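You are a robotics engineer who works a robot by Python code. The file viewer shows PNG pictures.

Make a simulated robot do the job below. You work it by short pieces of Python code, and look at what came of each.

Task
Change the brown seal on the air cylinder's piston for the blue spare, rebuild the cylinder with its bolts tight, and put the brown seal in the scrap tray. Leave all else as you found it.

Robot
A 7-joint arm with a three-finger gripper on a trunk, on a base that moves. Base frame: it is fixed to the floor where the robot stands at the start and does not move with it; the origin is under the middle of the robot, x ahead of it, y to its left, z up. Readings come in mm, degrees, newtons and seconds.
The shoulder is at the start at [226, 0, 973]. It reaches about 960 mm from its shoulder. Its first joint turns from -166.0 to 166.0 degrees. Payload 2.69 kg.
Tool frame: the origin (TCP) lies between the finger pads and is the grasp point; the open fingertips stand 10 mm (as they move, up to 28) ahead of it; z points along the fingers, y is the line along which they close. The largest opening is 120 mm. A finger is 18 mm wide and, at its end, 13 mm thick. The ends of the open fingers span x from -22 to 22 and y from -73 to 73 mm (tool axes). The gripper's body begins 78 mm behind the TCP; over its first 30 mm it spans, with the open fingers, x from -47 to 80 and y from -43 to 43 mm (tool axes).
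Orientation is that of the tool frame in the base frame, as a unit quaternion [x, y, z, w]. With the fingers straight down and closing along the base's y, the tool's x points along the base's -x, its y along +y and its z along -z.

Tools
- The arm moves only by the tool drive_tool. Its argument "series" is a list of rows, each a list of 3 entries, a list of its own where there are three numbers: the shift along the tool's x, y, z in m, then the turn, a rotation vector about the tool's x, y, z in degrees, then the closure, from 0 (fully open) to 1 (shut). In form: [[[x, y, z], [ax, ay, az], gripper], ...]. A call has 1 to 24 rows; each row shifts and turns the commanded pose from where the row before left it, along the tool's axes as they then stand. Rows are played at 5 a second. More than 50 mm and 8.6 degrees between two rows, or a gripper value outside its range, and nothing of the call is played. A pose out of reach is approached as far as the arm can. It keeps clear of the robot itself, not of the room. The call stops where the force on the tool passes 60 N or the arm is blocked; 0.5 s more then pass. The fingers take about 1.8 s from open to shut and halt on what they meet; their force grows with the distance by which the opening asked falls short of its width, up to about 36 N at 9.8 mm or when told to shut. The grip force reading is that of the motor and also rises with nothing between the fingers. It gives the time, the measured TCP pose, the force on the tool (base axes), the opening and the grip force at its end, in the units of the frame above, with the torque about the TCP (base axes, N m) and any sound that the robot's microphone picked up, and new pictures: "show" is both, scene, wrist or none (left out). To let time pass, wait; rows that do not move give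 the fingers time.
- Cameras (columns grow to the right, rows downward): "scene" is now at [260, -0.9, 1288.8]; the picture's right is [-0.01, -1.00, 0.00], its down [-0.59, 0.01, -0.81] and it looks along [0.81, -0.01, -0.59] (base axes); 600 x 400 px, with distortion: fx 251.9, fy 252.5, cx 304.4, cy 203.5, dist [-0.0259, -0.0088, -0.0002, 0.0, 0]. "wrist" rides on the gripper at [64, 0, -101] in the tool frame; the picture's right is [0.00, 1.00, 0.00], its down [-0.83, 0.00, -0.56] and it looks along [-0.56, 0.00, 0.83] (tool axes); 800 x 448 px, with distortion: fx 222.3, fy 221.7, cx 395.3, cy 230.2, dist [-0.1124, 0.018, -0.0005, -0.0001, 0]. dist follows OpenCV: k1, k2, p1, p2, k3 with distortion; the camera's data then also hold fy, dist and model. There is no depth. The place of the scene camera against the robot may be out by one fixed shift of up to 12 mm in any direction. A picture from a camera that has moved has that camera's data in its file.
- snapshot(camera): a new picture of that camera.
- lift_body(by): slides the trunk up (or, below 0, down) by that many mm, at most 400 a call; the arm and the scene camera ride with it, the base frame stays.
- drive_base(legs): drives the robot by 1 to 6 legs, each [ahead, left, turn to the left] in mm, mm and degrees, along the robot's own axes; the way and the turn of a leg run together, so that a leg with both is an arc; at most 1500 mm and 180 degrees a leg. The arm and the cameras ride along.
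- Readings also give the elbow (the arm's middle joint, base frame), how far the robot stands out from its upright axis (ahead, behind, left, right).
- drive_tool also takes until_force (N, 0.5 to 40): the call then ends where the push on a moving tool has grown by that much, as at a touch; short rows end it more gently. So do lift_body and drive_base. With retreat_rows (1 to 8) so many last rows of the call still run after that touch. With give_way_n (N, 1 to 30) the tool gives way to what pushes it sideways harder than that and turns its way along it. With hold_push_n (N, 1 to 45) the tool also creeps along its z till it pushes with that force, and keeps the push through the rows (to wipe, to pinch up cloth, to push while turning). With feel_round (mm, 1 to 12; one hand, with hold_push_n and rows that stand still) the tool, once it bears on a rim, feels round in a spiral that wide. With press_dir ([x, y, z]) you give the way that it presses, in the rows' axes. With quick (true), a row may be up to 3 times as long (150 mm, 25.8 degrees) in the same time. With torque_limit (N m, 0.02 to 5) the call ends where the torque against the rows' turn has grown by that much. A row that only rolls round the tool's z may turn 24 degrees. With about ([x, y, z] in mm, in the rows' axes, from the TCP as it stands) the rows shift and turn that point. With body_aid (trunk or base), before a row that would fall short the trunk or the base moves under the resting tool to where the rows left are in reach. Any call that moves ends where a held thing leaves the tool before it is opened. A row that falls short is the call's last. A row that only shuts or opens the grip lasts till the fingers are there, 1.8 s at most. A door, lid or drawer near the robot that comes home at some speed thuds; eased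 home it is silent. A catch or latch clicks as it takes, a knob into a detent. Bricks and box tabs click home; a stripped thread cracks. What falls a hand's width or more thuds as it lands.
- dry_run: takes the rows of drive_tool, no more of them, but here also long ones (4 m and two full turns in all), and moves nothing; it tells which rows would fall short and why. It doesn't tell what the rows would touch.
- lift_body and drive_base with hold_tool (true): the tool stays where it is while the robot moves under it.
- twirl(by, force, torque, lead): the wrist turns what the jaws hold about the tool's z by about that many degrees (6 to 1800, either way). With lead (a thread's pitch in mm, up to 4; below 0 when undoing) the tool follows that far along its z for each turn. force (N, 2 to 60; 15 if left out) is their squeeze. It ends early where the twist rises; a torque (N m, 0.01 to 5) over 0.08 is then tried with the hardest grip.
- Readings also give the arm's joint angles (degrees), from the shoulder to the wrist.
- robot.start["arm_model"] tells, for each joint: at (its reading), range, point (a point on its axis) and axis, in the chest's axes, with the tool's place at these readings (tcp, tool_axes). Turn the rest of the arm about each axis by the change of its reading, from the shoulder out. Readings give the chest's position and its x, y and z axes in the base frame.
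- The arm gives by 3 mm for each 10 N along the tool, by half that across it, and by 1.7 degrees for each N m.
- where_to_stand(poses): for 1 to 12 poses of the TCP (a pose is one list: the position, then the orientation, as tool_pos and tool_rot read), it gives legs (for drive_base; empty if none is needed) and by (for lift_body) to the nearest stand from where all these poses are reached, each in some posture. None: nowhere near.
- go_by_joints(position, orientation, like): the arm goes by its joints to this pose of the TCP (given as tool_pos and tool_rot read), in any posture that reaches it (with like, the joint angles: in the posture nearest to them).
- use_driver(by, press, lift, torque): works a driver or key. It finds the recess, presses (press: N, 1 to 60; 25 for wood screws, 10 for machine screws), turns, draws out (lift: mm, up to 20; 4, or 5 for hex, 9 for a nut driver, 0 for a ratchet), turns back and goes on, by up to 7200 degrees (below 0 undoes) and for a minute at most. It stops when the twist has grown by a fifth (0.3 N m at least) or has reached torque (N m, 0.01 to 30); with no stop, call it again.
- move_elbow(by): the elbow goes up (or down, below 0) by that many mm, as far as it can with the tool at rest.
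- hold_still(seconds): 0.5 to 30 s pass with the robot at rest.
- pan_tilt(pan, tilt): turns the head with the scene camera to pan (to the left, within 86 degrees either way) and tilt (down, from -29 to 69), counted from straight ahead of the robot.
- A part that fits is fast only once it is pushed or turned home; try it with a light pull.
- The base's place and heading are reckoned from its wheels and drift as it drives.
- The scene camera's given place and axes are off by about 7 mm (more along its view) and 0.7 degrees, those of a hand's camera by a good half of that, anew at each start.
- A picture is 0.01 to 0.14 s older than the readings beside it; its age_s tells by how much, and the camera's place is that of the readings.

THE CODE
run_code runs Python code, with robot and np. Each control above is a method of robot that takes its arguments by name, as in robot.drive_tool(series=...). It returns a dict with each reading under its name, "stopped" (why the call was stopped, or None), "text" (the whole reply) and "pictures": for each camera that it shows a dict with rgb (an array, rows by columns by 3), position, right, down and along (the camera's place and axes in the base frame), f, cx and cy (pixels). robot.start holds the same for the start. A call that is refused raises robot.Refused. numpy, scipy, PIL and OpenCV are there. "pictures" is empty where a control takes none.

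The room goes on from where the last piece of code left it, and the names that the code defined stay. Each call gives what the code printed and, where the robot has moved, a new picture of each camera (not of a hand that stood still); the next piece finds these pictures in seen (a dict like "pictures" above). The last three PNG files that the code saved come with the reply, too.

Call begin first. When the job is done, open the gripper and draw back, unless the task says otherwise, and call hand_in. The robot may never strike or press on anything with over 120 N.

Request:
begin()

```text
The code runs in /workdir/runs/start0.
time_s: 0.0
tool_pos: [555.4, -148.1, 1070.8]
tool_rot: [0.0, 1.0, 0.0, 0.0]
ft_force: [0.7, 0.3, -0.1]
ft_torque: [-0.02, -0.02, 0.0]
finger_gap: 119.9
grip_force: 0.0
joint angles: [-36.0, 113.6, 53.2, 105.7, 54.0, 114.8, 94.2]
elbow: [503.7, 165.9, 1136.6]
trunk travel left (down, up): [-550.0, 63.0]
robot x, y, heading: [1.8, -0.5, -0.1]
stands out: [602.0, 306.0, 306.0, 306.0]
chest position: [126.1, -0.0, 972.4]
chest axes: [[1.0, 0.0, 0.0], [0.0, 1.0, 0.0], [0.0, 0.0, 1.0]]
head pan, tilt: [-0.5, 35.8]
at 0 s; pictures: scene, wrist
```

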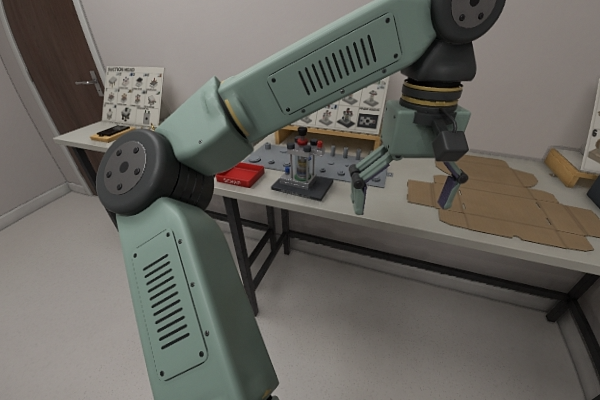

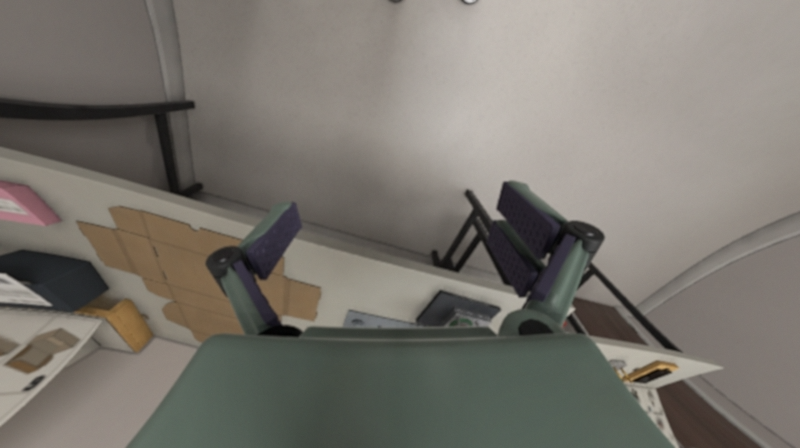

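```python
import cv2, json
from PIL import Image
print(robot.start.keys())
print(robot.start['arm_model'])
print(robot.start['text'])
for k,p in robot.start['pictures'].items():
    print(k,{a:b for a,b in p.items() if a!='rgb'})
im=robot.start['pictures']['scene']['rgb']
Image.fromarray(im[60:230,200:420]).resize((1320,1020),Image.BICUBIC).save('a.png')
```

```text
dict_keys(['stopped', 'text', 'time_s', 'tool_pos', 'tool_rot', 'ft_force', 'ft_torque', 'finger_gap', 'grip_force', 'joint angles', 'elbow', 'trunk travel left (down, up)', 'robot x, y, heading', 'stands out', 'chest position', 'chest axes', 'head pan, tilt', 'pictures', 'arm_model'])
{'at': [-36.02, 113.6, 53.21, 105.72, 53.95, 114.79, 94.2], 'range': [[-164.0, 164.0], [-66.0, 124.0], [-147.0, 147.0], [2.0, 147.0], [-164.0, 164.0], [-115.0, 115.0], [-172.0, 172.0]], 'point': [[100.0, 0.0, 100.0], [100.0, 0.0, 0.0], [180.1, 58.2, 43.2], [376.6, 166.2, 163.5], [412.0, 72.6, 230.7], [428.1, -149.0, 333.4], [428.1, -149.0, 263.4]], 'axis': [[0.0, 0.0, -1.0], [0.588, -0.8088, 0.0], [0.7412, 0.5389, 0.4003], [0.6114, -0.2959, -0.7339], [0.0658, -0.9052, 0.4198], [0.9974, 0.0725, -0.0001], [-0.0001, -0.0005, -1.0]], 'slides': [False, False, False, False, False, False, False], 'tcp': [428.1, -149.1, 98.0], 'tool_axes': [[-1.0, 0.0007, 0.0001], [0.0007, 1.0, -0.0005], [-0.0001, -0.0005, -1.0]]}
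time_s: 0.0
tool_pos: [555.4, -148.1, 1070.8]
tool_rot: [0.0, 1.0, 0.0, 0.0]
ft_force: [0.7, 0.3, -0.1]
ft_torque: [-0.02, -0.02, 0.0]
finger_gap: 119.9
grip_force: 0.0
joint angles: [-36.0, 113.6, 53.2, 105.7, 54.0, 114.8, 94.2]
elbow: [503.7, 165.9, 1136.6]
trunk travel left (down, up): [-550.0, 63.0]
robot x, y, heading: [1.8, -0.5, -0.1]
stands out: [602.0, 306.0, 306.0, 306.0]
chest position: [126.1, -0.0, 972.4]
chest axes: [[1.0, 0.0, 0.0], [0.0, 1.0, 0.0], [0.0, 0.0, 1.0]]
head pan, tilt: [-0.5, 35.8]
scene {'position': array([ 2.6000e+02, -9.0000e-01,  1.2888e+03]), 'right': array([-0.0086, -1.    ,  0.    ]), 'down': array([-0.5851,  0.0051, -0.811 ]), 'along': array([ 0.8109, -0.007 , -0.5851]), 'f': 251.9, 'cx': 304.4, 'cy': 203.5, 'fy': 252.5, 'dist': array([-0.0259, -0.0088, -0.0002,  0.    ,  0.    ]), 'model': 'radial', 'age_s': 0.046}
wrist {'position': array([ 490.6, -148.2, 1172.1]), 'right': array([-0.004 ,  1.    , -0.0018]), 'down': array([0.8312, 0.0043, 0.5561]), 'along': array([ 5.561e-01,  8.000e-04, -8.312e-01]), 'f': 222.3, 'cx': 395.3, 'cy': 230.2, 'fy': 221.7, 'dist': array([-1.124e-01,  1.800e-02, -5.000e-04, -1.000e-04,  0.000e+00]), 'model': 'radial', 'age_s': 0.04}
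at 0 s; pictures: a.png
```

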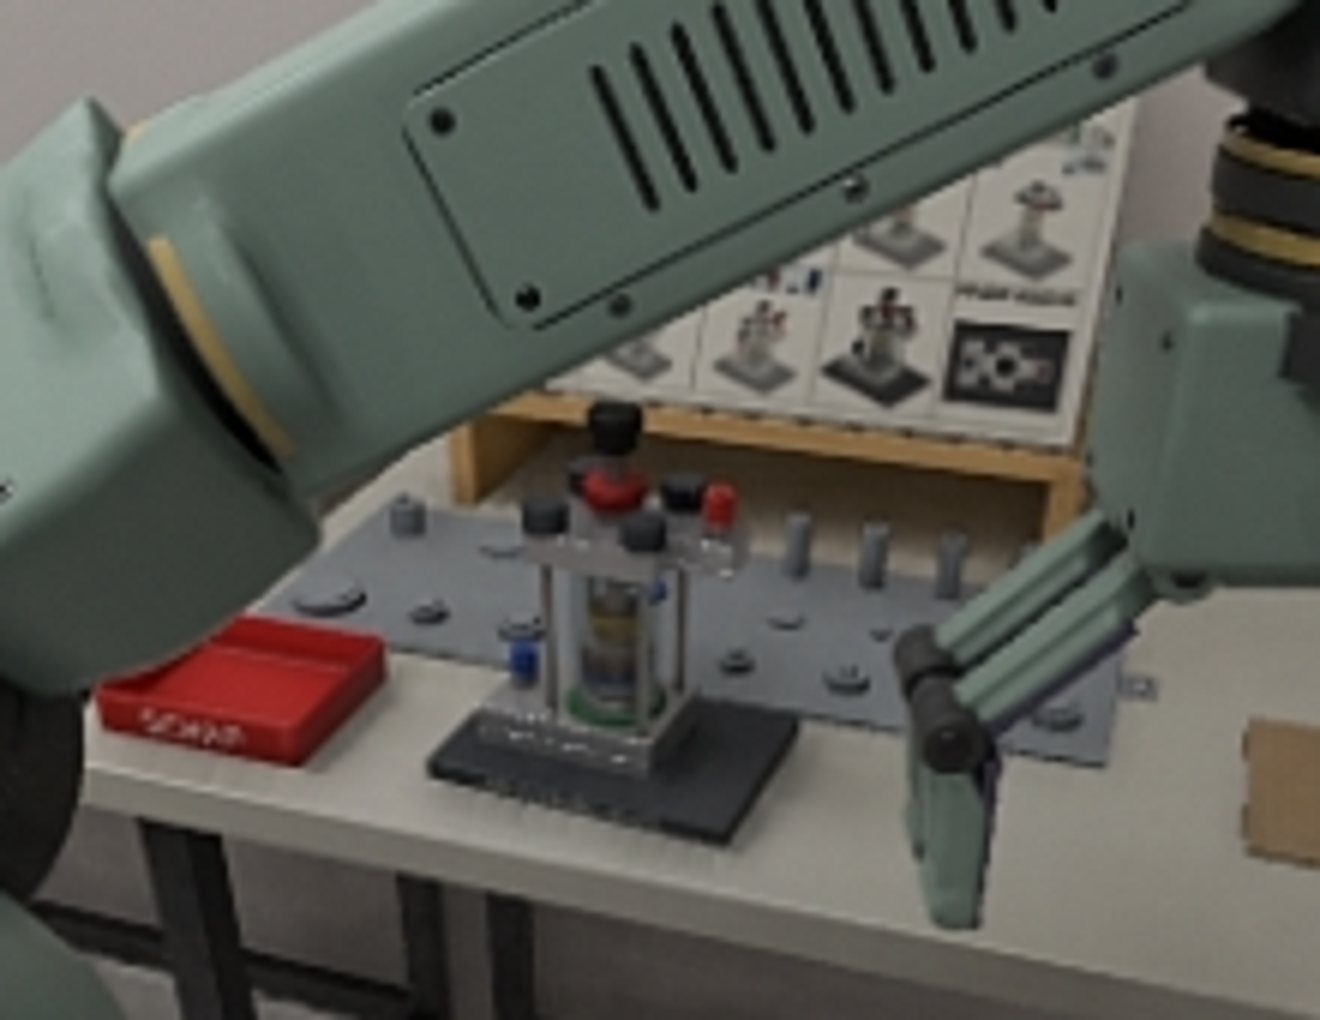

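```python
import time
from scipy.spatial.transform import Rotation as Rot
np.set_printoptions(precision=2,suppress=True,linewidth=150)
def Kd(p):
    return np.array([[p['f'],0,p['cx']],[0,p['fy'],p['cy']],[0,0,1.]]), np.array(p['dist'],float)
def CR(p):
    return np.array([p['right'],p['down'],p['along']]).T
def undist(p,u,v):
    K,d=Kd(p)
    return cv2.undistortPointsIter(np.array([[[u,v]]],float),K,d,None,None,(3,100,1e-9))[0,0]
def ray(p,u,v):
    x,y=undist(p,u,v)
    r=CR(p)@np.array([x,y,1.]); return np.array(p['position'],float), r/np.linalg.norm(r)
def onz(p,u,v,z):
    o,r=ray(p,u,v); return o+r*(z-o[2])/r[2]
def proj(p,P):
    P=np.atleast_2d(np.array(P,float)); K,d=Kd(p)
    c=(P-p['position'])@CR(p)
    return cv2.projectPoints(c,np.zeros(3),np.zeros(3),K,d)[0][:,0]
def tri(obs):
    A=np.zeros((3,3));b=np.zeros(3);rs=[]
    for p,u,v in obs:
        o,r=ray(p,u,v);M=np.eye(3)-np.outer(r,r);A+=M;b+=M@o;rs.append((o,M))
    X=np.linalg.solve(A,b)
    return X,[round(float(np.linalg.norm(M@(X-o))),2) for o,M in rs]
S=robot.start['pictures']['scene'];W=robot.start['pictures']['wrist']
print(tri([(S,320.8,199.5),(W,440,291)]))
print(tri([(S,271.5,187.5),(W,500,307)]))
for uv in [(216,190),(300,209),(600,271),(400,229)]:
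    print(onz(S,*uv,860))
print(tri([(S,408,180),(W,316,320)]),tri([(S,407,201),(W,321,287)]))
```

```text
(array([844.04, -54.56, 874.69]), [5.55, 5.55])
(array([908.12,  92.16, 872.67]), [7.61, 7.61])
[929.24 272.13 860.  ]
[827.9    6.63 860.  ]
[ 591.37 -663.69  860.  ]
[ 740.77 -249.96  860.  ]
(array([ 855.41, -293.71,  934.38]), [2.74, 2.74]) (array([ 790.83, -276.2 ,  909.57]), [3.44, 3.44])
at 0 s; pictures: none, as the robot has not moved
```

```python
last=robot.start
def call(name,**k):
    global last
    r=getattr(robot,name)(**k)
    if 'tool_pos' in r: last=r
    return r
def brief(r=None):
    r=r or last
    print('t',r['time_s'],'pos',r['tool_pos'],'rot',r['tool_rot'],'F',r['ft_force'],'T',r['ft_torque'],'gap',r['finger_gap'],'gf',r['grip_force'],'stop',r['stopped'])
    print('   j',r['joint angles'],'elbow',r['elbow'])
r=call('lift_body',by=60);print(r['text'])
r=call('drive_base',legs=[[0,200,0],[0,0,-19.8],[270,0,0]]);print(r['text'])
```

```text
time_s: 1.3
tool_pos: [553.9, -149.4, 1130.2]
tool_rot: [0.0, 1.0, 0.0, 0.0]
ft_force: [-0.7, 0.6, 0.6]
ft_torque: [-0.02, 0.02, 0.0]
finger_gap: 119.9
grip_force: 0.1
joint angles: [-36.1, 113.7, 53.3, 105.7, 53.9, 114.7, 94.2]
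elbow: [500.9, 163.4, 1198.4]
trunk travel left (down, up): [-610.0, 3.0]
robot x, y, heading: [1.8, -0.5, -0.1]
stands out: [602.0, 306.0, 306.0, 306.0]
chest position: [126.2, -1.0, 1032.0]
chest axes: [[1.0, 0.0, -0.0001], [0.0, 1.0, 0.0], [0.0001, 0.0, 1.0]]
head pan, tilt: [-0.5, 35.8]
time_s: 6.4
tool_pos: [725.9, -216.8, 1131.1]
tool_rot: [0.17, 0.986, 0.0, 0.0]
ft_force: [-0.4, 0.0, 0.6]
ft_torque: [0.0, -0.01, -0.03]
finger_gap: 119.9
grip_force: 0.1
joint angles: [-36.0, 113.7, 53.2, 105.6, 53.9, 114.8, 94.3]
elbow: [783.4, 99.3, 1196.4]
trunk travel left (down, up): [-609.0, 4.0]
robot x, y, heading: [253.2, 109.3, -19.5]
stands out: [602.0, 306.0, 306.0, 306.0]
chest position: [373.4, 67.4, 1033.5]
chest axes: [[0.9426, -0.3339, -0.0002], [0.3339, 0.9426, 0.0], [0.0002, -0.0001, 1.0]]
head pan, tilt: [-0.5, 35.8]
at 6 s; pictures: scene, wrist
```

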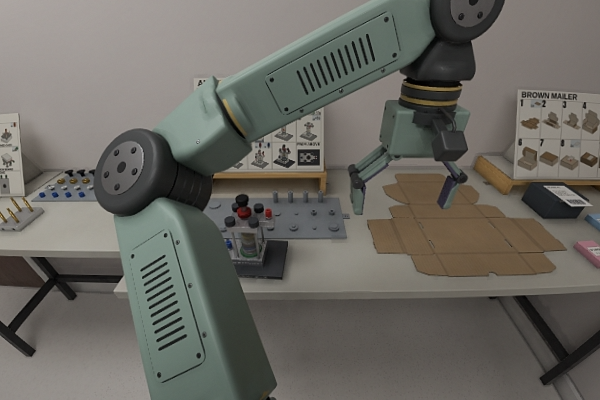

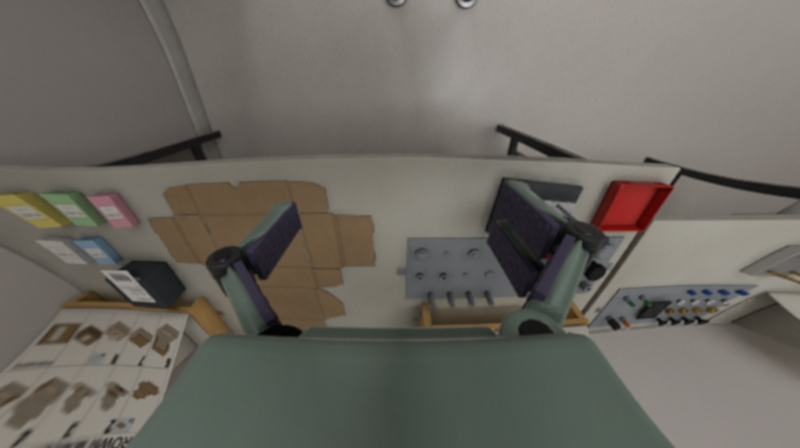

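```python
H=np.radians(-19.5)
RT=Rot.from_euler('z',H).as_matrix()   # table->base
def T(v): return RT.T@np.array(v,float)
def B(v): return RT@np.array(v,float)
def TP(p):
    q=dict(p)
    for k in ['position','right','down','along']: q[k]=T(p[k])
    return q
def pose(r=None):
    r=r or last
    return T(r['tool_pos']), RT.T@Rot.from_quat(r['tool_rot']).as_matrix()
RD=np.array([[-1,0,0],[0,1,0],[0,0,-1.]])
def Rdown(yaw=0,pitch=0):
    # pitch>0: fingers lean forward (away from the camera side)
    return Rot.from_euler('z',yaw,degrees=True).as_matrix()@Rot.from_euler('y',-pitch,degrees=True).as_matrix()@RD
def brief(r=None):
    r=r or last
    p,R=pose(r)
    yaw=np.degrees(np.arctan2(-R[0,1],R[1,1]))
    print('t',r['time_s'],'pos',p,'z',np.round(R[:,2],3).tolist(),'yaw %.1f'%yaw,'F',T(r['ft_force']),'T',T(r['ft_torque']),'gap',r['finger_gap'],'gf',r['grip_force'],'stop',r['stopped'])
def jj(): print('   j',last['joint angles'],'elbow',T(last['elbow']),'trunk',last['trunk travel left (down, up)'])
G=0.0
def mkrows(p0,R0,p1,R1,g,step=40,astep=8):
    rv=Rot.from_matrix(R0.T@R1).as_rotvec()
    n=int(max(1,np.ceil(np.linalg.norm(p1-p0)/step),np.ceil(np.degrees(np.linalg.norm(rv))/astep)))
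    rows=[];R=R0
    for i in range(n):
        d=R.T@((p1-p0)/n)/1000
        rows.append([d.tolist(),np.degrees(rv/n).tolist(),g])
        R=R@Rot.from_rotvec(rv/n).as_matrix()
    return rows
def goto(p1,R1=None,g=None,step=40,astep=8,**k):
    global G
    if g is not None: G=g
    p0,R0=pose()
    if R1 is None:R1=R0
    rows=mkrows(p0,R0,np.array(p1,float),R1,G,step,astep)
    while rows:
        r=call('drive_tool',series=rows[:24],**k); rows=rows[24:]
        if r['stopped']: print('STOP',r['stopped']);break
    return r
def dry(p1,R1):
    p0,R0=pose()
    rows=mkrows(p0,R0,np.array(p1,float),R1,G,100,20)
    print(robot.dry_run(series=rows)['text'])
def snap(c='wrist'):
    r=robot.snapshot(camera=c); return TP(r['pictures'][c])
def crop(p,x0,y0,x1,y1,name='a.png',s=None,grid=True,rot=False,gain=1):
    im=p['rgb'][y0:y1,x0:x1]
    if s is None: s=max(1,int(min(1400/(x1-x0),1100/(y1-y0))))
    im=np.clip(im*float(gain),0,255).astype(np.uint8)
    im=cv2.resize(im,None,fx=s,fy=s,interpolation=cv2.INTER_CUBIC)
    if rot: im=np.ascontiguousarray(im[::-1,::-1]); grid=False
    if grid:
        st=10 if s>=5 else 20 if s>=3 else 50
        for x in range((x0//st+1)*st,x1,st):
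            X=int((x-x0+.5)*s);cv2.line(im,(X,0),(X,8),(255,255,0),1);cv2.putText(im,str(x),(X-12,20),0,0.4,(255,255,0),1)
        for y in range((y0//st+1)*st,y1,st):
            Y=int((y-y0+.5)*s);cv2.line(im,(0,Y),(8,Y),(255,255,0),1);cv2.putText(im,str(y),(10,Y+4),0,0.4,(255,255,0),1)
    Image.fromarray(im).save(name); return s
S1=TP(seen['scene']);W1=TP(seen['wrist']);S0=TP(S);W0=TP(W)
brief();print(T([253.2,109.3,0]))
print('plate FR',tri([(S0,320.8,199.5),(S1,283,277)]))
print('plate BR',tri([(S0,333,179.5),(S1,288,240.5)]))
print('knob',tri([(S0,302,129),(S1,242,198)]))
print('sheet BR',tri([(S0,377,134),(S1,324,171)]))
print('mat FR',tri([(S0,384,187),(S1,346,238),(W1,407,237.5)]))
crop(S1,180,70,380,290)
```

```text
t 6.4 pos [ 756.63   37.95 1131.1 ] z [0.0, 0.0, -1.0] yaw -0.1 F [-0.38 -0.13  0.6 ] T [ 0.   -0.01 -0.03] gap 119.9 gf 0.1 stop None
[202.19 187.55   0.  ]
plate FR (array([840.89, 236.77, 862.43]), [2.81, 2.81])
plate BR (array([957.96, 229.32, 867.18]), [2.16, 2.16])
knob (array([ 905.36,  318.25, 1043.71]), [2.1, 2.1])
sheet BR (array([1168.37,  122.09,  962.8 ]), [3.87, 3.87])
mat FR (array([955.36,  67.61, 872.47]), [0.49, 5.57, 5.43])
at 6 s; pictures: a.png
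```

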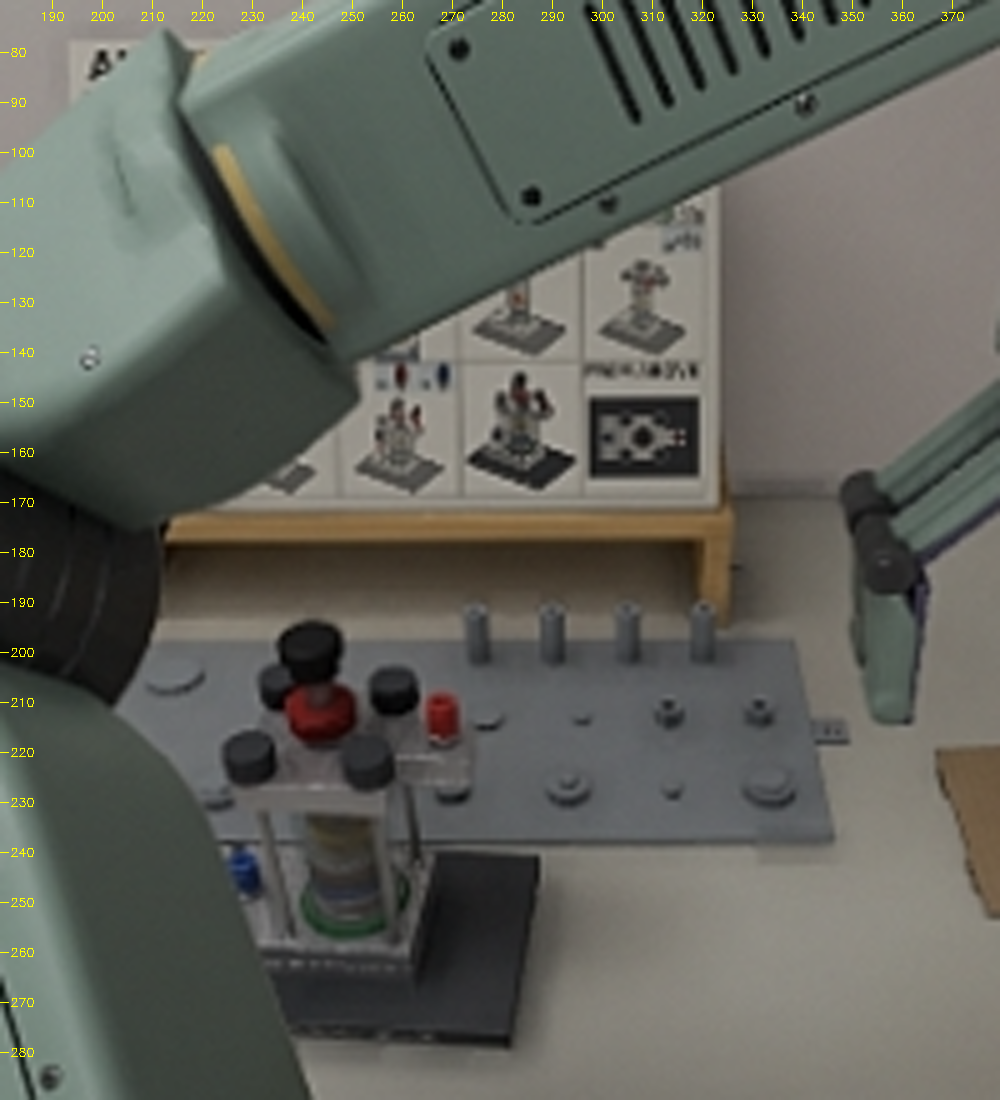

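```python
r=call('drive_base',legs=[[80,170,0]]);brief();jj();print(r['robot x, y, heading'],T(r['robot x, y, heading'][:2]+[0]))
dry([1020,310,1230],Rdown(0,62))
```

```text
t 8.4 pos [ 837.52  208.85 1131.5 ] z [0.0, -0.002, -1.0] yaw -0.1 F [-0.34 -0.54  0.2 ] T [ 0.01  0.   -0.05] gap 119.9 gf 0.0 stop None
   j [-36.0, 113.7, 53.2, 105.6, 53.9, 114.8, 94.3] elbow [ 785.73  522.87 1196.7 ] trunk [-609.0, 4.0]
[388.2, 246.4, -19.6] [283.68 361.85   0.  ]
every row is in reach
at 8 s; pictures: scene, wrist
```

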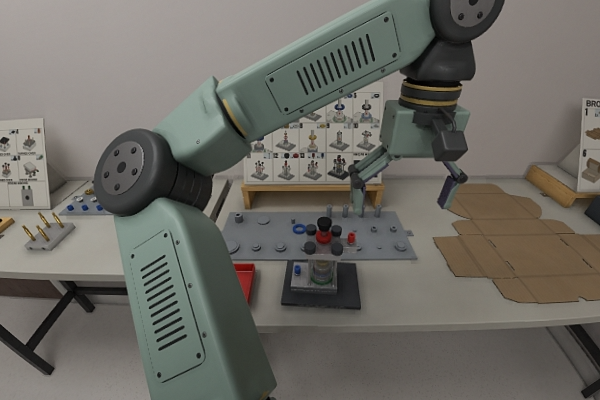

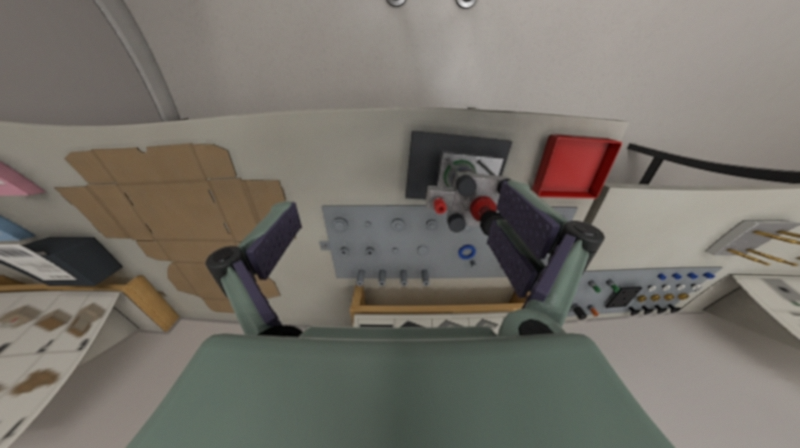

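```python
S2=TP(seen['scene']);W2=TP(seen['wrist'])
print('knob',tri([(S0,302,129),(S1,242,198),(S2,324.5,220.5)]))
print('sheet TL',tri([(S1,193.5,78),(S2,250,74)]))
goto([900,260,1180],Rdown(0,25));goto([1040,300,1200],Rdown(0,62));brief();jj()
p=snap();crop(p,200,0,600,340,rot=True)
```

```text
knob (array([ 906.02,  317.67, 1044.54]), [3.13, 1.41, 2.4])
sheet TL (array([1212.88,  482.01, 1238.9 ]), [10.06, 10.06])
t 11.2 pos [1040.22  297.6  1200.9 ] z [0.884, 0.0, -0.467] yaw -0.1 F [ 0.48 -0.15 -0.1 ] T [-0.    0.01  0.01] gap 119.9 gf 0.1 stop None
   j [-55.3, 110.0, 54.2, 118.1, 112.6, 86.7, 113.7] elbow [ 722.23  612.62 1174.9 ] trunk [-609.0, 4.0]
at 11 s; pictures: scene, wrist, a.png
```

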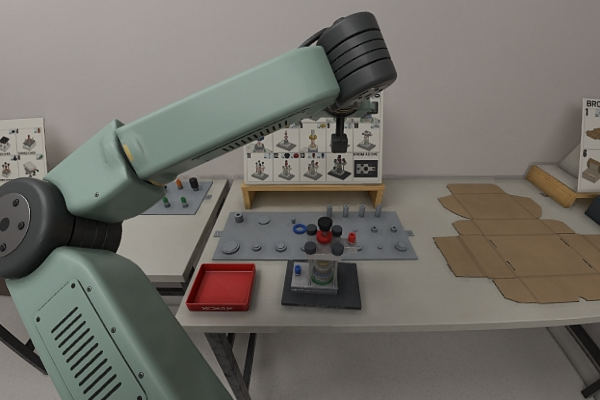

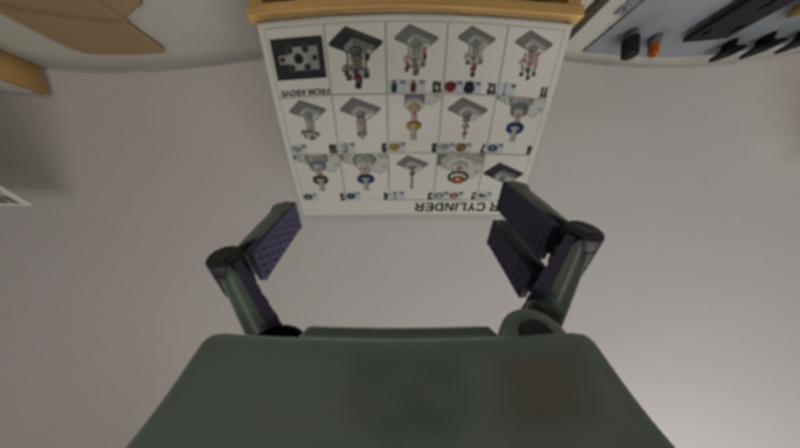

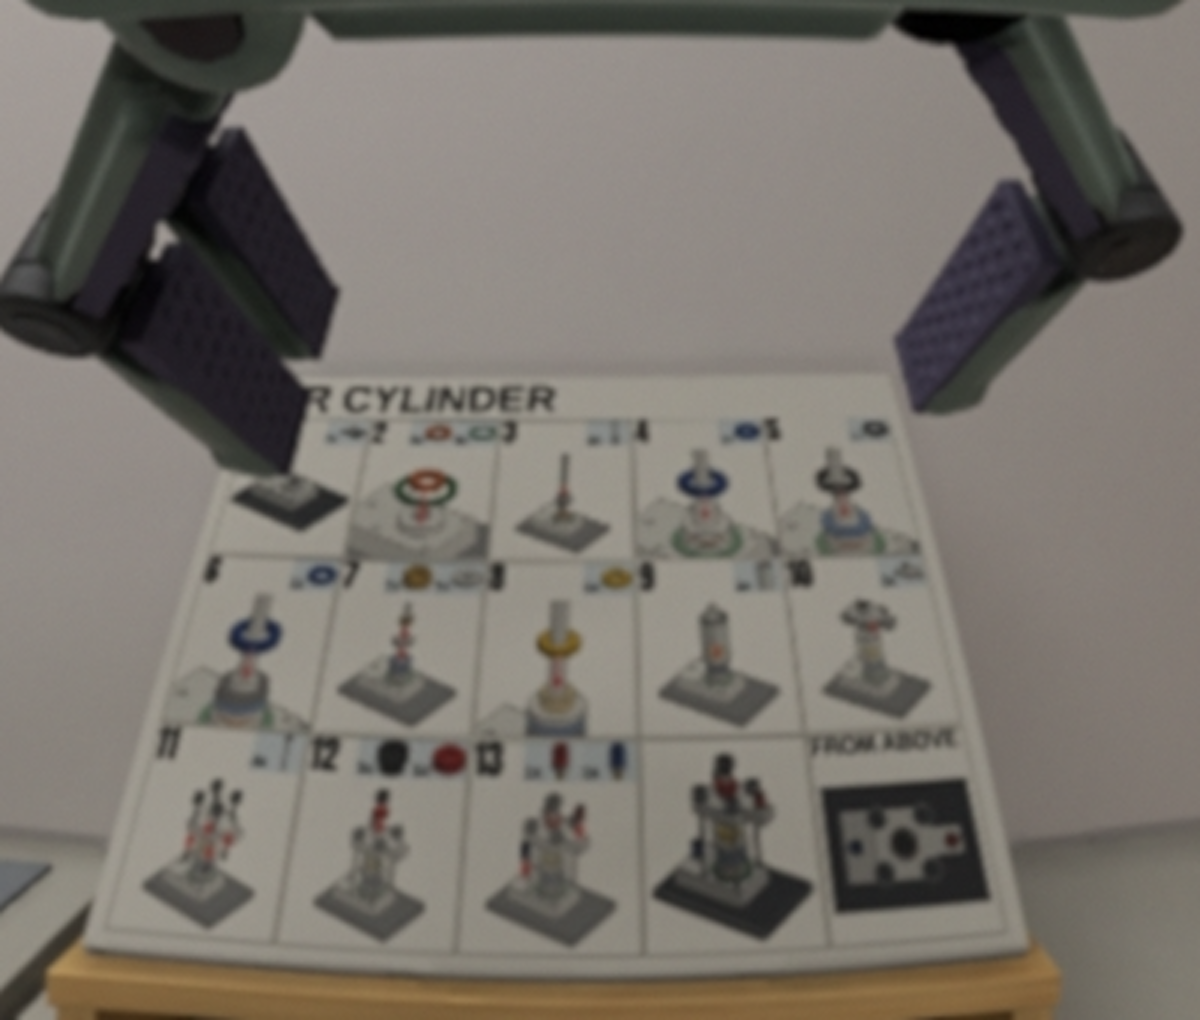

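```python
W3=p;S3=TP(seen['scene'])
def unrot(X,Y,x1=600,y1=340,s=3): return x1-X/s-.5, y1-Y/s-.5
print('BR',tri([(W3,*unrot(1030,948)),(S3,379,183.5),(S1,324,171)]))
print('BL',tri([(W3,*unrot(85,948)),(S3,244,183.5)]))
print('TL?',tri([(S1,193.5,78),(S2,250,74)]))
for uv in [(890,375),(400,375)]:
    o,r_=ray(W3,*unrot(*uv));print(o,r_, o+r_*(122-o[1])/r_[1])
crop(S3,180,60,430,330)
```

```text
BR (array([1200.15,  119.23,  947.  ]), [2.71, 4.88, 3.38])
BL (array([1194.68,  533.13,  948.8 ]), [4.43, 4.43])
TL? (array([1212.88,  482.01, 1238.9 ]), [10.06, 10.06])
[ 920.28  299.9  1190.5 ] [ 0.92 -0.39  0.03] [1341.19  122.   1202.92]
[ 920.28  299.9  1190.5 ] [0.95 0.31 0.03] [ 369.32  122.   1173.73]
at 11 s; pictures: a.png
```

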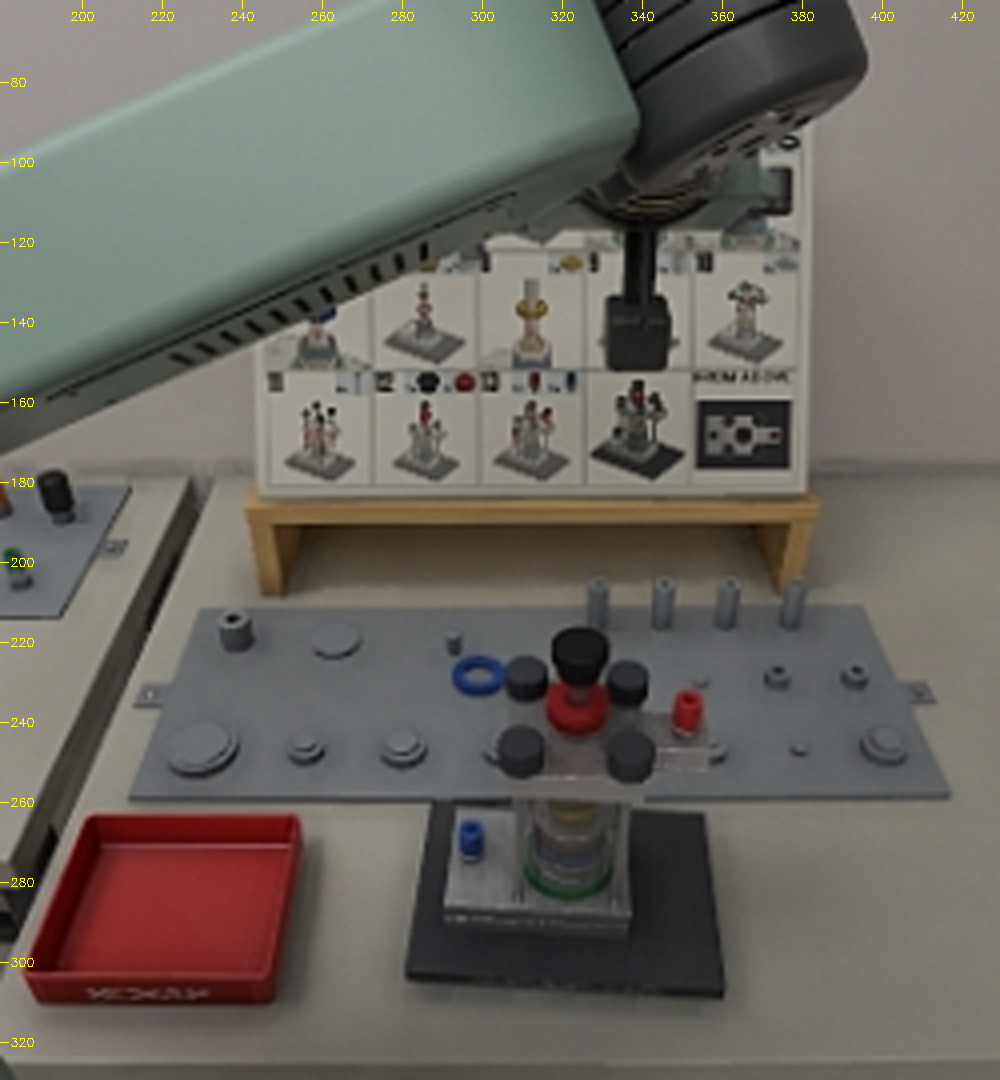

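```python
sh0=np.array([1197,326,948.]);shu=np.array([143,0,255.]);shu/=np.linalg.norm(shu);shn=np.array([-shu[2],0,shu[0]])
def rect(p,o,ex,ey,w,h,s):
    # image of plane patch centred at o
    xs=(np.arange(int(w*s))-w*s/2+.5)/s;ys=(np.arange(int(h*s))-h*s/2+.5)/s
    X,Y=np.meshgrid(xs,ys)
    P=np.array(o,float)+X[...,None]*np.array(ex,float)+Y[...,None]*np.array(ey,float)
    c=(P-p['position'])@CR(p)
    x=c[...,0]/c[...,2];y=c[...,1]/c[...,2];r2=x*x+y*y;k1,k2,p1,p2,k3=p['dist']
    f=1+k1*r2+k2*r2*r2+k3*r2**3
    u=(x*f+2*p1*x*y+p2*(r2+2*x*x))*p['f']+p['cx'];v=(y*f+p1*(r2+2*y*y)+2*p2*x*y)*p['fy']+p['cy']
    return cv2.remap(p['rgb'],u.astype(np.float32),v.astype(np.float32),cv2.INTER_CUBIC)
R=Rdown(0,62);shots={}
for a,ys in [(205,[420,326,232]),(125,[232,326,420]),(50,[420,326,232])]:
    for y in ys:
        c=sh0+shu*a;c[1]=y
        tcp=c+shn*55+shu*50
        goto(tcp,R);
        shots[(a,y)]=snap()
brief()
for n,a in zip('abc',[205,125,50]):
    ims=[]
    for y in [420,326,232]:
        c=sh0+shu*a;c[1]=y+(y-326)*0.45
        ims.append(rect(shots[(a,y)],c,[0,-1,0],-shu,150,110,3.5))
    Image.fromarray(np.clip(np.hstack(ims)*1.4,0,255).astype(np.uint8)).save(n+'.png')
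```

```text
t 22.0 pos [1196.04  233.86 1061.5 ] z [0.882, -0.006, -0.471] yaw -0.4 F [ 0.5   0.39 -0.7 ] T [-0.01 -0.03 -0.02] gap 119.9 gf 0.0 stop None
at 22 s; pictures: scene, wrist, a.png, b.png, c.png
```

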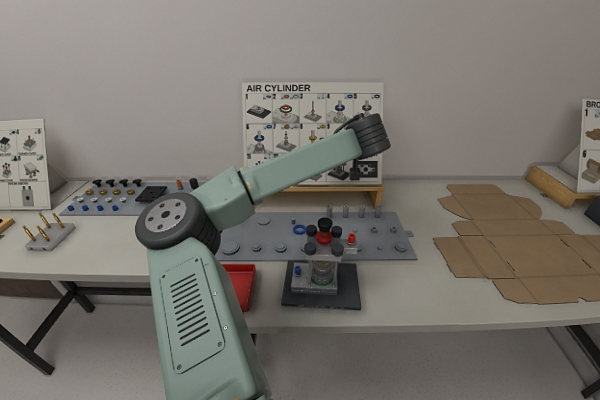

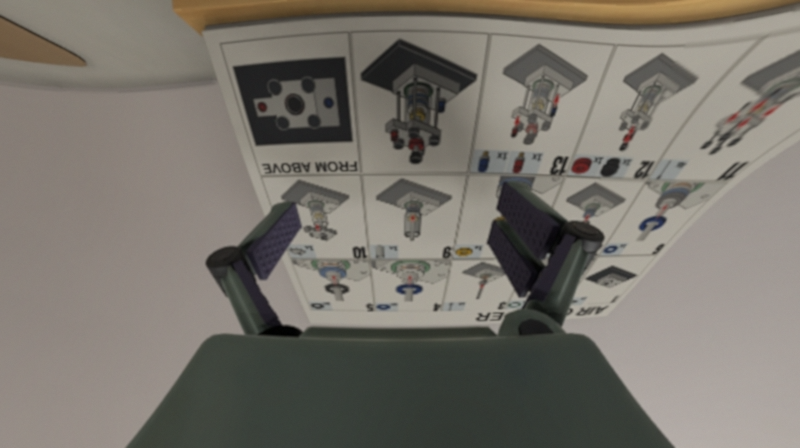

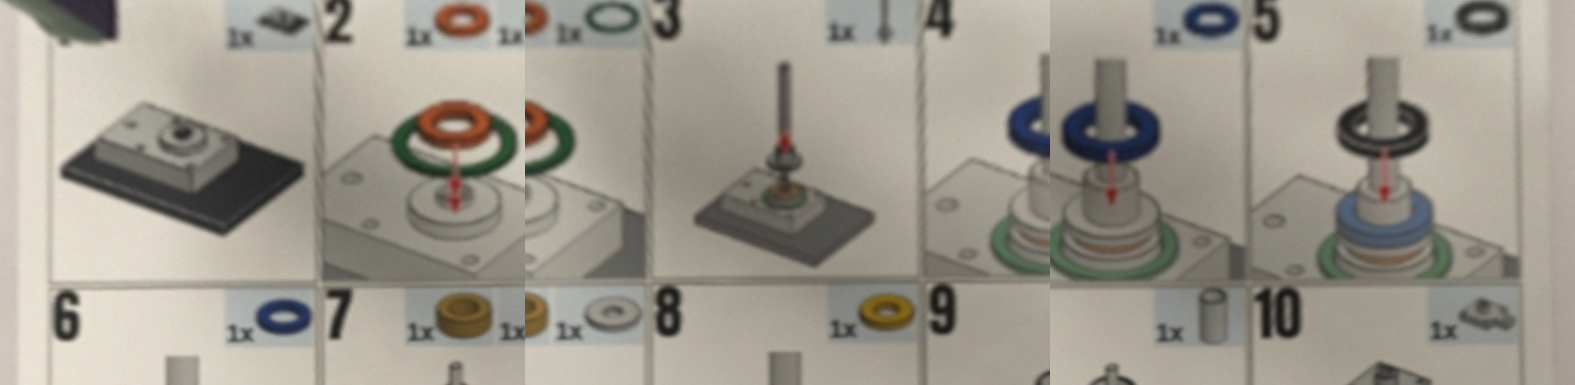

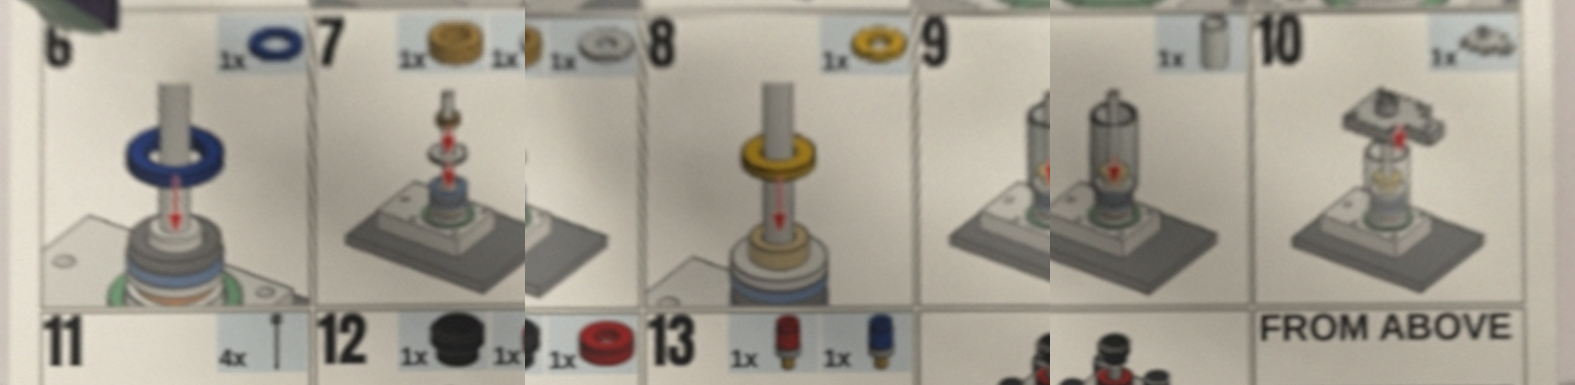

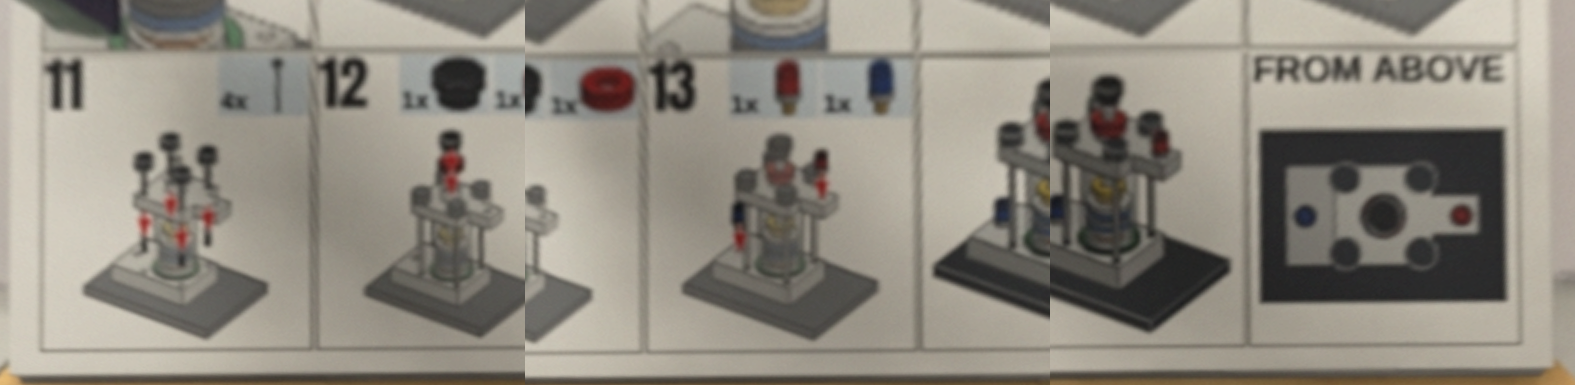

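```python
ims=[]
c=sh0+shu*125;c[1]=380
ims.append(rect(shots[(125,420)],c+[0,30,0],[0,-1,0],-shu,100,100,6))
c=sh0+shu*50;c[1]=410
ims.append(rect(shots[(50,420)],c,[0,-1,0],-shu,100,100,6))
Image.fromarray(np.clip(np.hstack(ims)*1.4,0,255).astype(np.uint8)).save('a.png')
goto([1100,200,1120],Rdown(0,30))
mat={}
for y in [100,180]:
    goto([1040,y,1000],Rdown(0,0));mat[y]=snap()
brief();jj()
crop(mat[100],200,0,600,340,'b.png')
```

```text
t 25.9 pos [1040.61  179.67 1000.5 ] z [0.005, -0.003, -1.0] yaw 0.3 F [-0.06  1.36  1.  ] T [-0.03  0.02  0.02] gap 119.9 gf 0.1 stop None
   j [-24.0, 106.9, 78.9, 80.6, 74.8, 103.0, 119.7] elbow [ 835.27  466.26 1144.2 ] trunk [-609.0, 4.0]
at 26 s; pictures: scene, wrist, a.png, b.png
```

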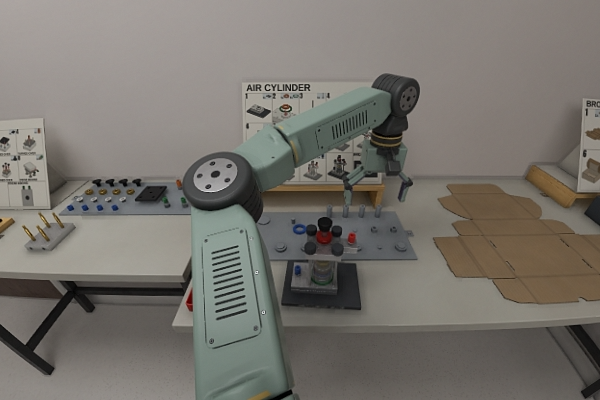

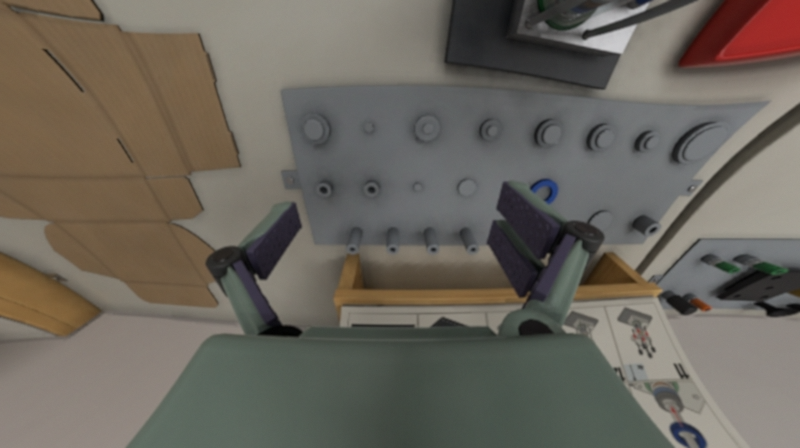

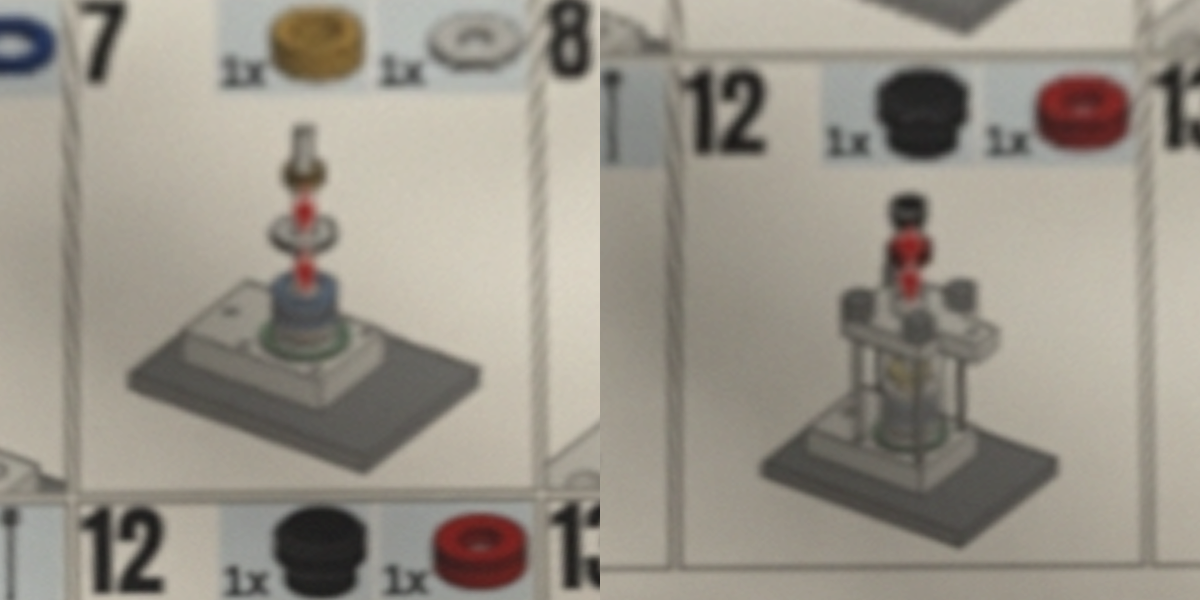

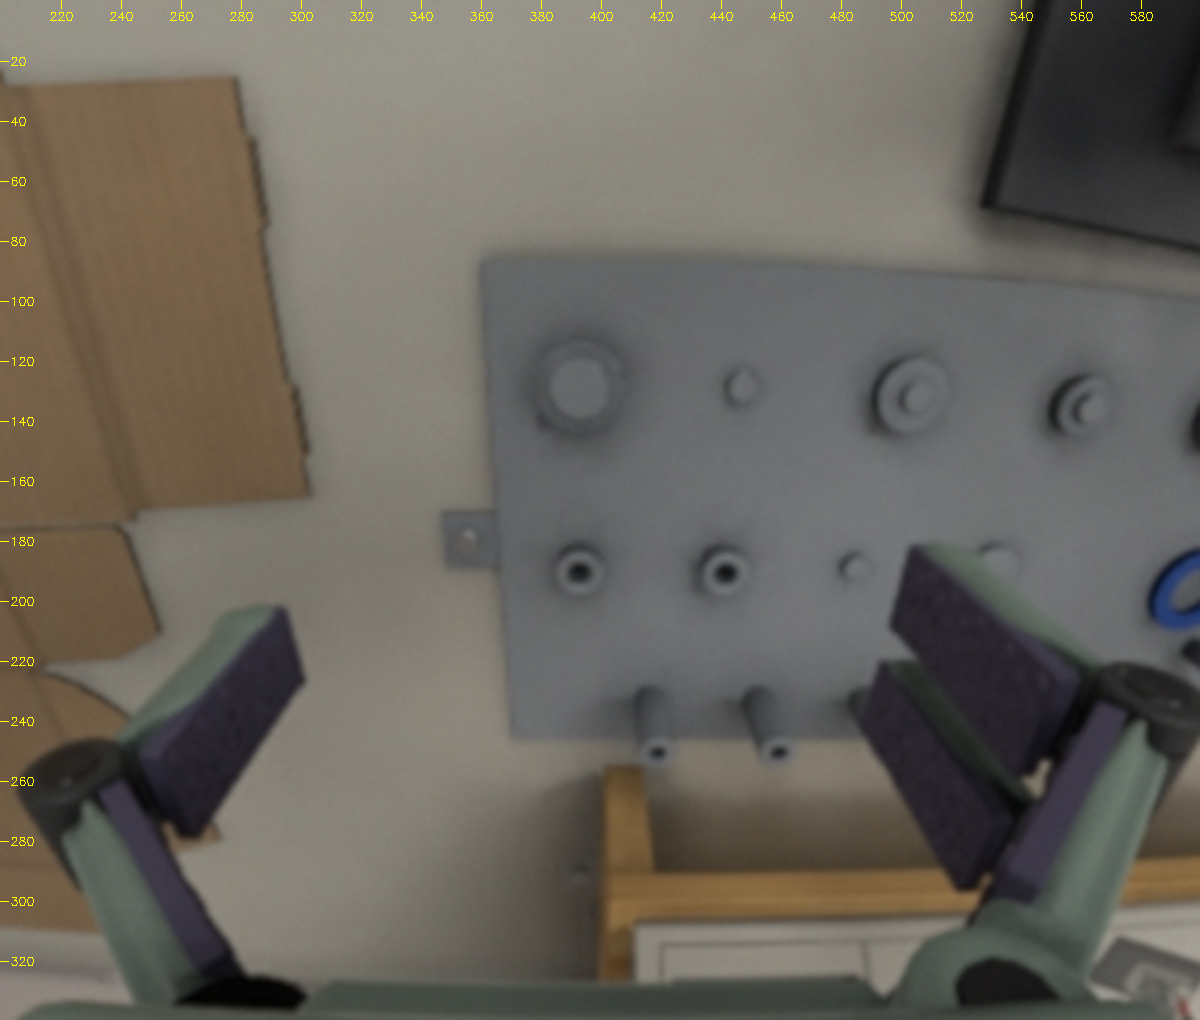

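```python
views=[]
def view(p,R,tag=None,**k):
    goto(p,R,**k); r=call('hold_still',seconds=0.5)
    q=snap(); q['tp'],q['tR']=pose(r); q['tag']=tag; views.append(q); return q
for (x,y,z,yaw,pi) in [(1040,180,950,0,0),(1040,120,950,0,0),(1020,140,960,45,0),(1020,150,960,-45,0),(1030,150,970,-90,0),(1030,150,970,-135,0),(1030,150,990,-60,0),(1040,150,980,0,0),(1030,150,980,60,0),(1040,150,980,0,-15)]:
    q=view([x,y,z],Rdown(yaw,pi));brief();jj()
for y in [200,280,360,440,520]:
    q=view([1055,y,1000],Rdown(0,0));brief()
Image.fromarray(np.vstack([np.hstack([views[i]['rgb'] for i in r_]) for r_ in [(0,2),(4,5),(8,9)]])).save('a.png')
Image.fromarray(np.vstack([np.hstack([views[i]['rgb'] for i in r_]) for r_ in [(11,12),(13,14)]])).save('b.png')
```

```text
t 27.4 pos [1039.76  179.37  949.7 ] z [0.005, -0.003, -1.0] yaw -0.3 F [-0.42  0.28 -0.3 ] T [-0.    0.07  0.  ] gap 119.9 gf 0.0 stop None
   j [-25.1, 103.1, 81.6, 84.8, 77.6, 99.1, 118.6] elbow [ 840.32  477.17 1120.5 ] trunk [-609.0, 4.0]
t 28.7 pos [1038.73  120.87  950.7 ] z [-0.005, 0.003, -1.0] yaw 0.3 F [-0.29  0.22 -0.5 ] T [ 0.02  0.02 -0.02] gap 119.9 gf 0.0 stop None
   j [-16.3, 103.5, 83.3, 78.5, 77.8, 99.3, 115.9] elbow [ 854.79  423.1  1119.8 ] trunk [-609.0, 4.0]
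t 30.7 pos [1020.11  141.11  958.9 ] z [0.002, 0.001, -1.0] yaw 44.9 F [0.59 0.42 0.8 ] T [0. 0. 0.] gap 119.9 gf 0.0 stop None
   j [-21.1, 106.7, 84.2, 84.9, 73.8, 97.0, 69.6] elbow [ 843.15  452.08 1138.3 ] trunk [-609.0, 4.0]
t 34.2 pos [1021.03  149.29  960.  ] z [-0.003, -0.003, -1.0] yaw -45.1 F [-1.18  0.33  0.4 ] T [-0.01  0.05  0.01] gap 119.9 gf 0.0 stop None
   j [-21.7, 101.6, 78.4, 85.5, 78.9, 102.0, 158.9] elbow [ 848.45  458.09 1112.3 ] trunk [-609.0, 4.0]
t 35.8 pos [1025.99  149.67  963.4 ] z [-0.001, 0.003, -1.0] yaw -59.2 F [-0.54  0.02  1.  ] T [-0.03  0.02  0.03] gap 119.9 gf 0.2 stop None
   j [-18.6, 93.8, 69.1, 84.2, 88.2, 111.4, 172.6] elbow [ 859.59  444.01 1068.  ] trunk [-609.0, 4.0]
t 36.6 pos [1025.86  149.73  963.5 ] z [-0.001, 0.003, -1.0] yaw -59.2 F [-0.07  0.5  -0.2 ] T [-0.01 -0.01 -0.01] gap 119.9 gf 0.1 stop None
   j [-18.6, 93.8, 69.1, 84.2, 88.2, 111.4, 172.6] elbow [ 859.59  444.01 1068.  ] trunk [-609.0, 4.0]
t 37.8 pos [1024.67  150.69  966.2 ] z [-0.004, -0.001, -1.0] yaw -58.7 F [-0.03  0.09 -0.6 ] T [-0.01 -0.03 -0.01] gap 119.9 gf 0.2 stop None
   j [-17.5, 90.3, 65.1, 84.4, 92.1, 114.9, 172.2] elbow [ 861.5   436.51 1052.  ] trunk [-609.0, 4.0]
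t 40.4 pos [1039.48  150.2   980.2 ] z [0.0, 0.0, -1.0] yaw -0.2 F [ 0.32 -0.31 -0.1 ] T [-0.04  0.01  0.  ] gap 119.9 gf 0.1 stop None
   j [-20.1, 106.3, 81.6, 79.5, 75.3, 100.9, 118.2] elbow [ 844.8   445.03 1138.5 ] trunk [-609.0, 4.0]
t 43.0 pos [1031.22  150.46  979.4 ] z [0.002, 0.001, -1.0] yaw 59.9 F [ 0.29 -0.22 -0.4 ] T [-0.03  0.01  0.  ] gap 119.9 gf 0.0 stop None
   j [-21.5, 110.1, 85.4, 82.0, 70.6, 97.0, 57.5] elbow [ 835.08  449.12 1159.7 ] trunk [-609.0, 4.0]
t 45.6 pos [1039.51  148.94  978.9 ] z [-0.259, -0.003, -0.966] yaw 0.1 F [ 0.05 -0.73  0.6 ] T [-0.    0.01  0.03] gap 119.9 gf 0.0 stop None
   j [-13.3, 105.4, 85.3, 63.3, 65.6, 109.8, 124.9] elbow [ 855.23  404.8  1132.2 ] trunk [-609.0, 4.0]
t 46.9 pos [1054.1   200.89 1000.9 ] z [-0.004, -0.003, -1.0] yaw -0.2 F [-0.21  0.88 -0.4 ] T [0. 0. 0.] gap 119.9 gf 0.1 stop None
t 48.2 pos [1054.12  278.44 1000.6 ] z [0.004, 0.003, -1.0] yaw 0.4 F [ 0.7  -0.18 -0.5 ] T [ 0.01  0.   -0.03] gap 119.9 gf 0.1 stop None
t 49.7 pos [1057.69  361.82 1000.  ] z [-0.002, 0.002, -1.0] yaw -0.1 F [ 0.35 -0.09 -0.4 ] T [-0.01 -0.01  0.02] gap 119.9 gf 0.0 stop None
t 51.0 pos [1051.93  438.6   999.1 ] z [-0.002, -0.0, -1.0] yaw -0.2 F [-0.09 -0.35 -0.4 ] T [ 0.    0.   -0.01] gap 119.9 gf 0.1 stop None
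t 52.4 pos [1056.29  522.15 1000.5 ] z [0.0, 0.0, -1.0] yaw -0.2 F [-0.11  0.6   0.4 ] T [0.03 0.01 0.  ] gap 119.9 gf 0.0 stop None
at 52 s; pictures: scene, wrist, a.png, b.png
```

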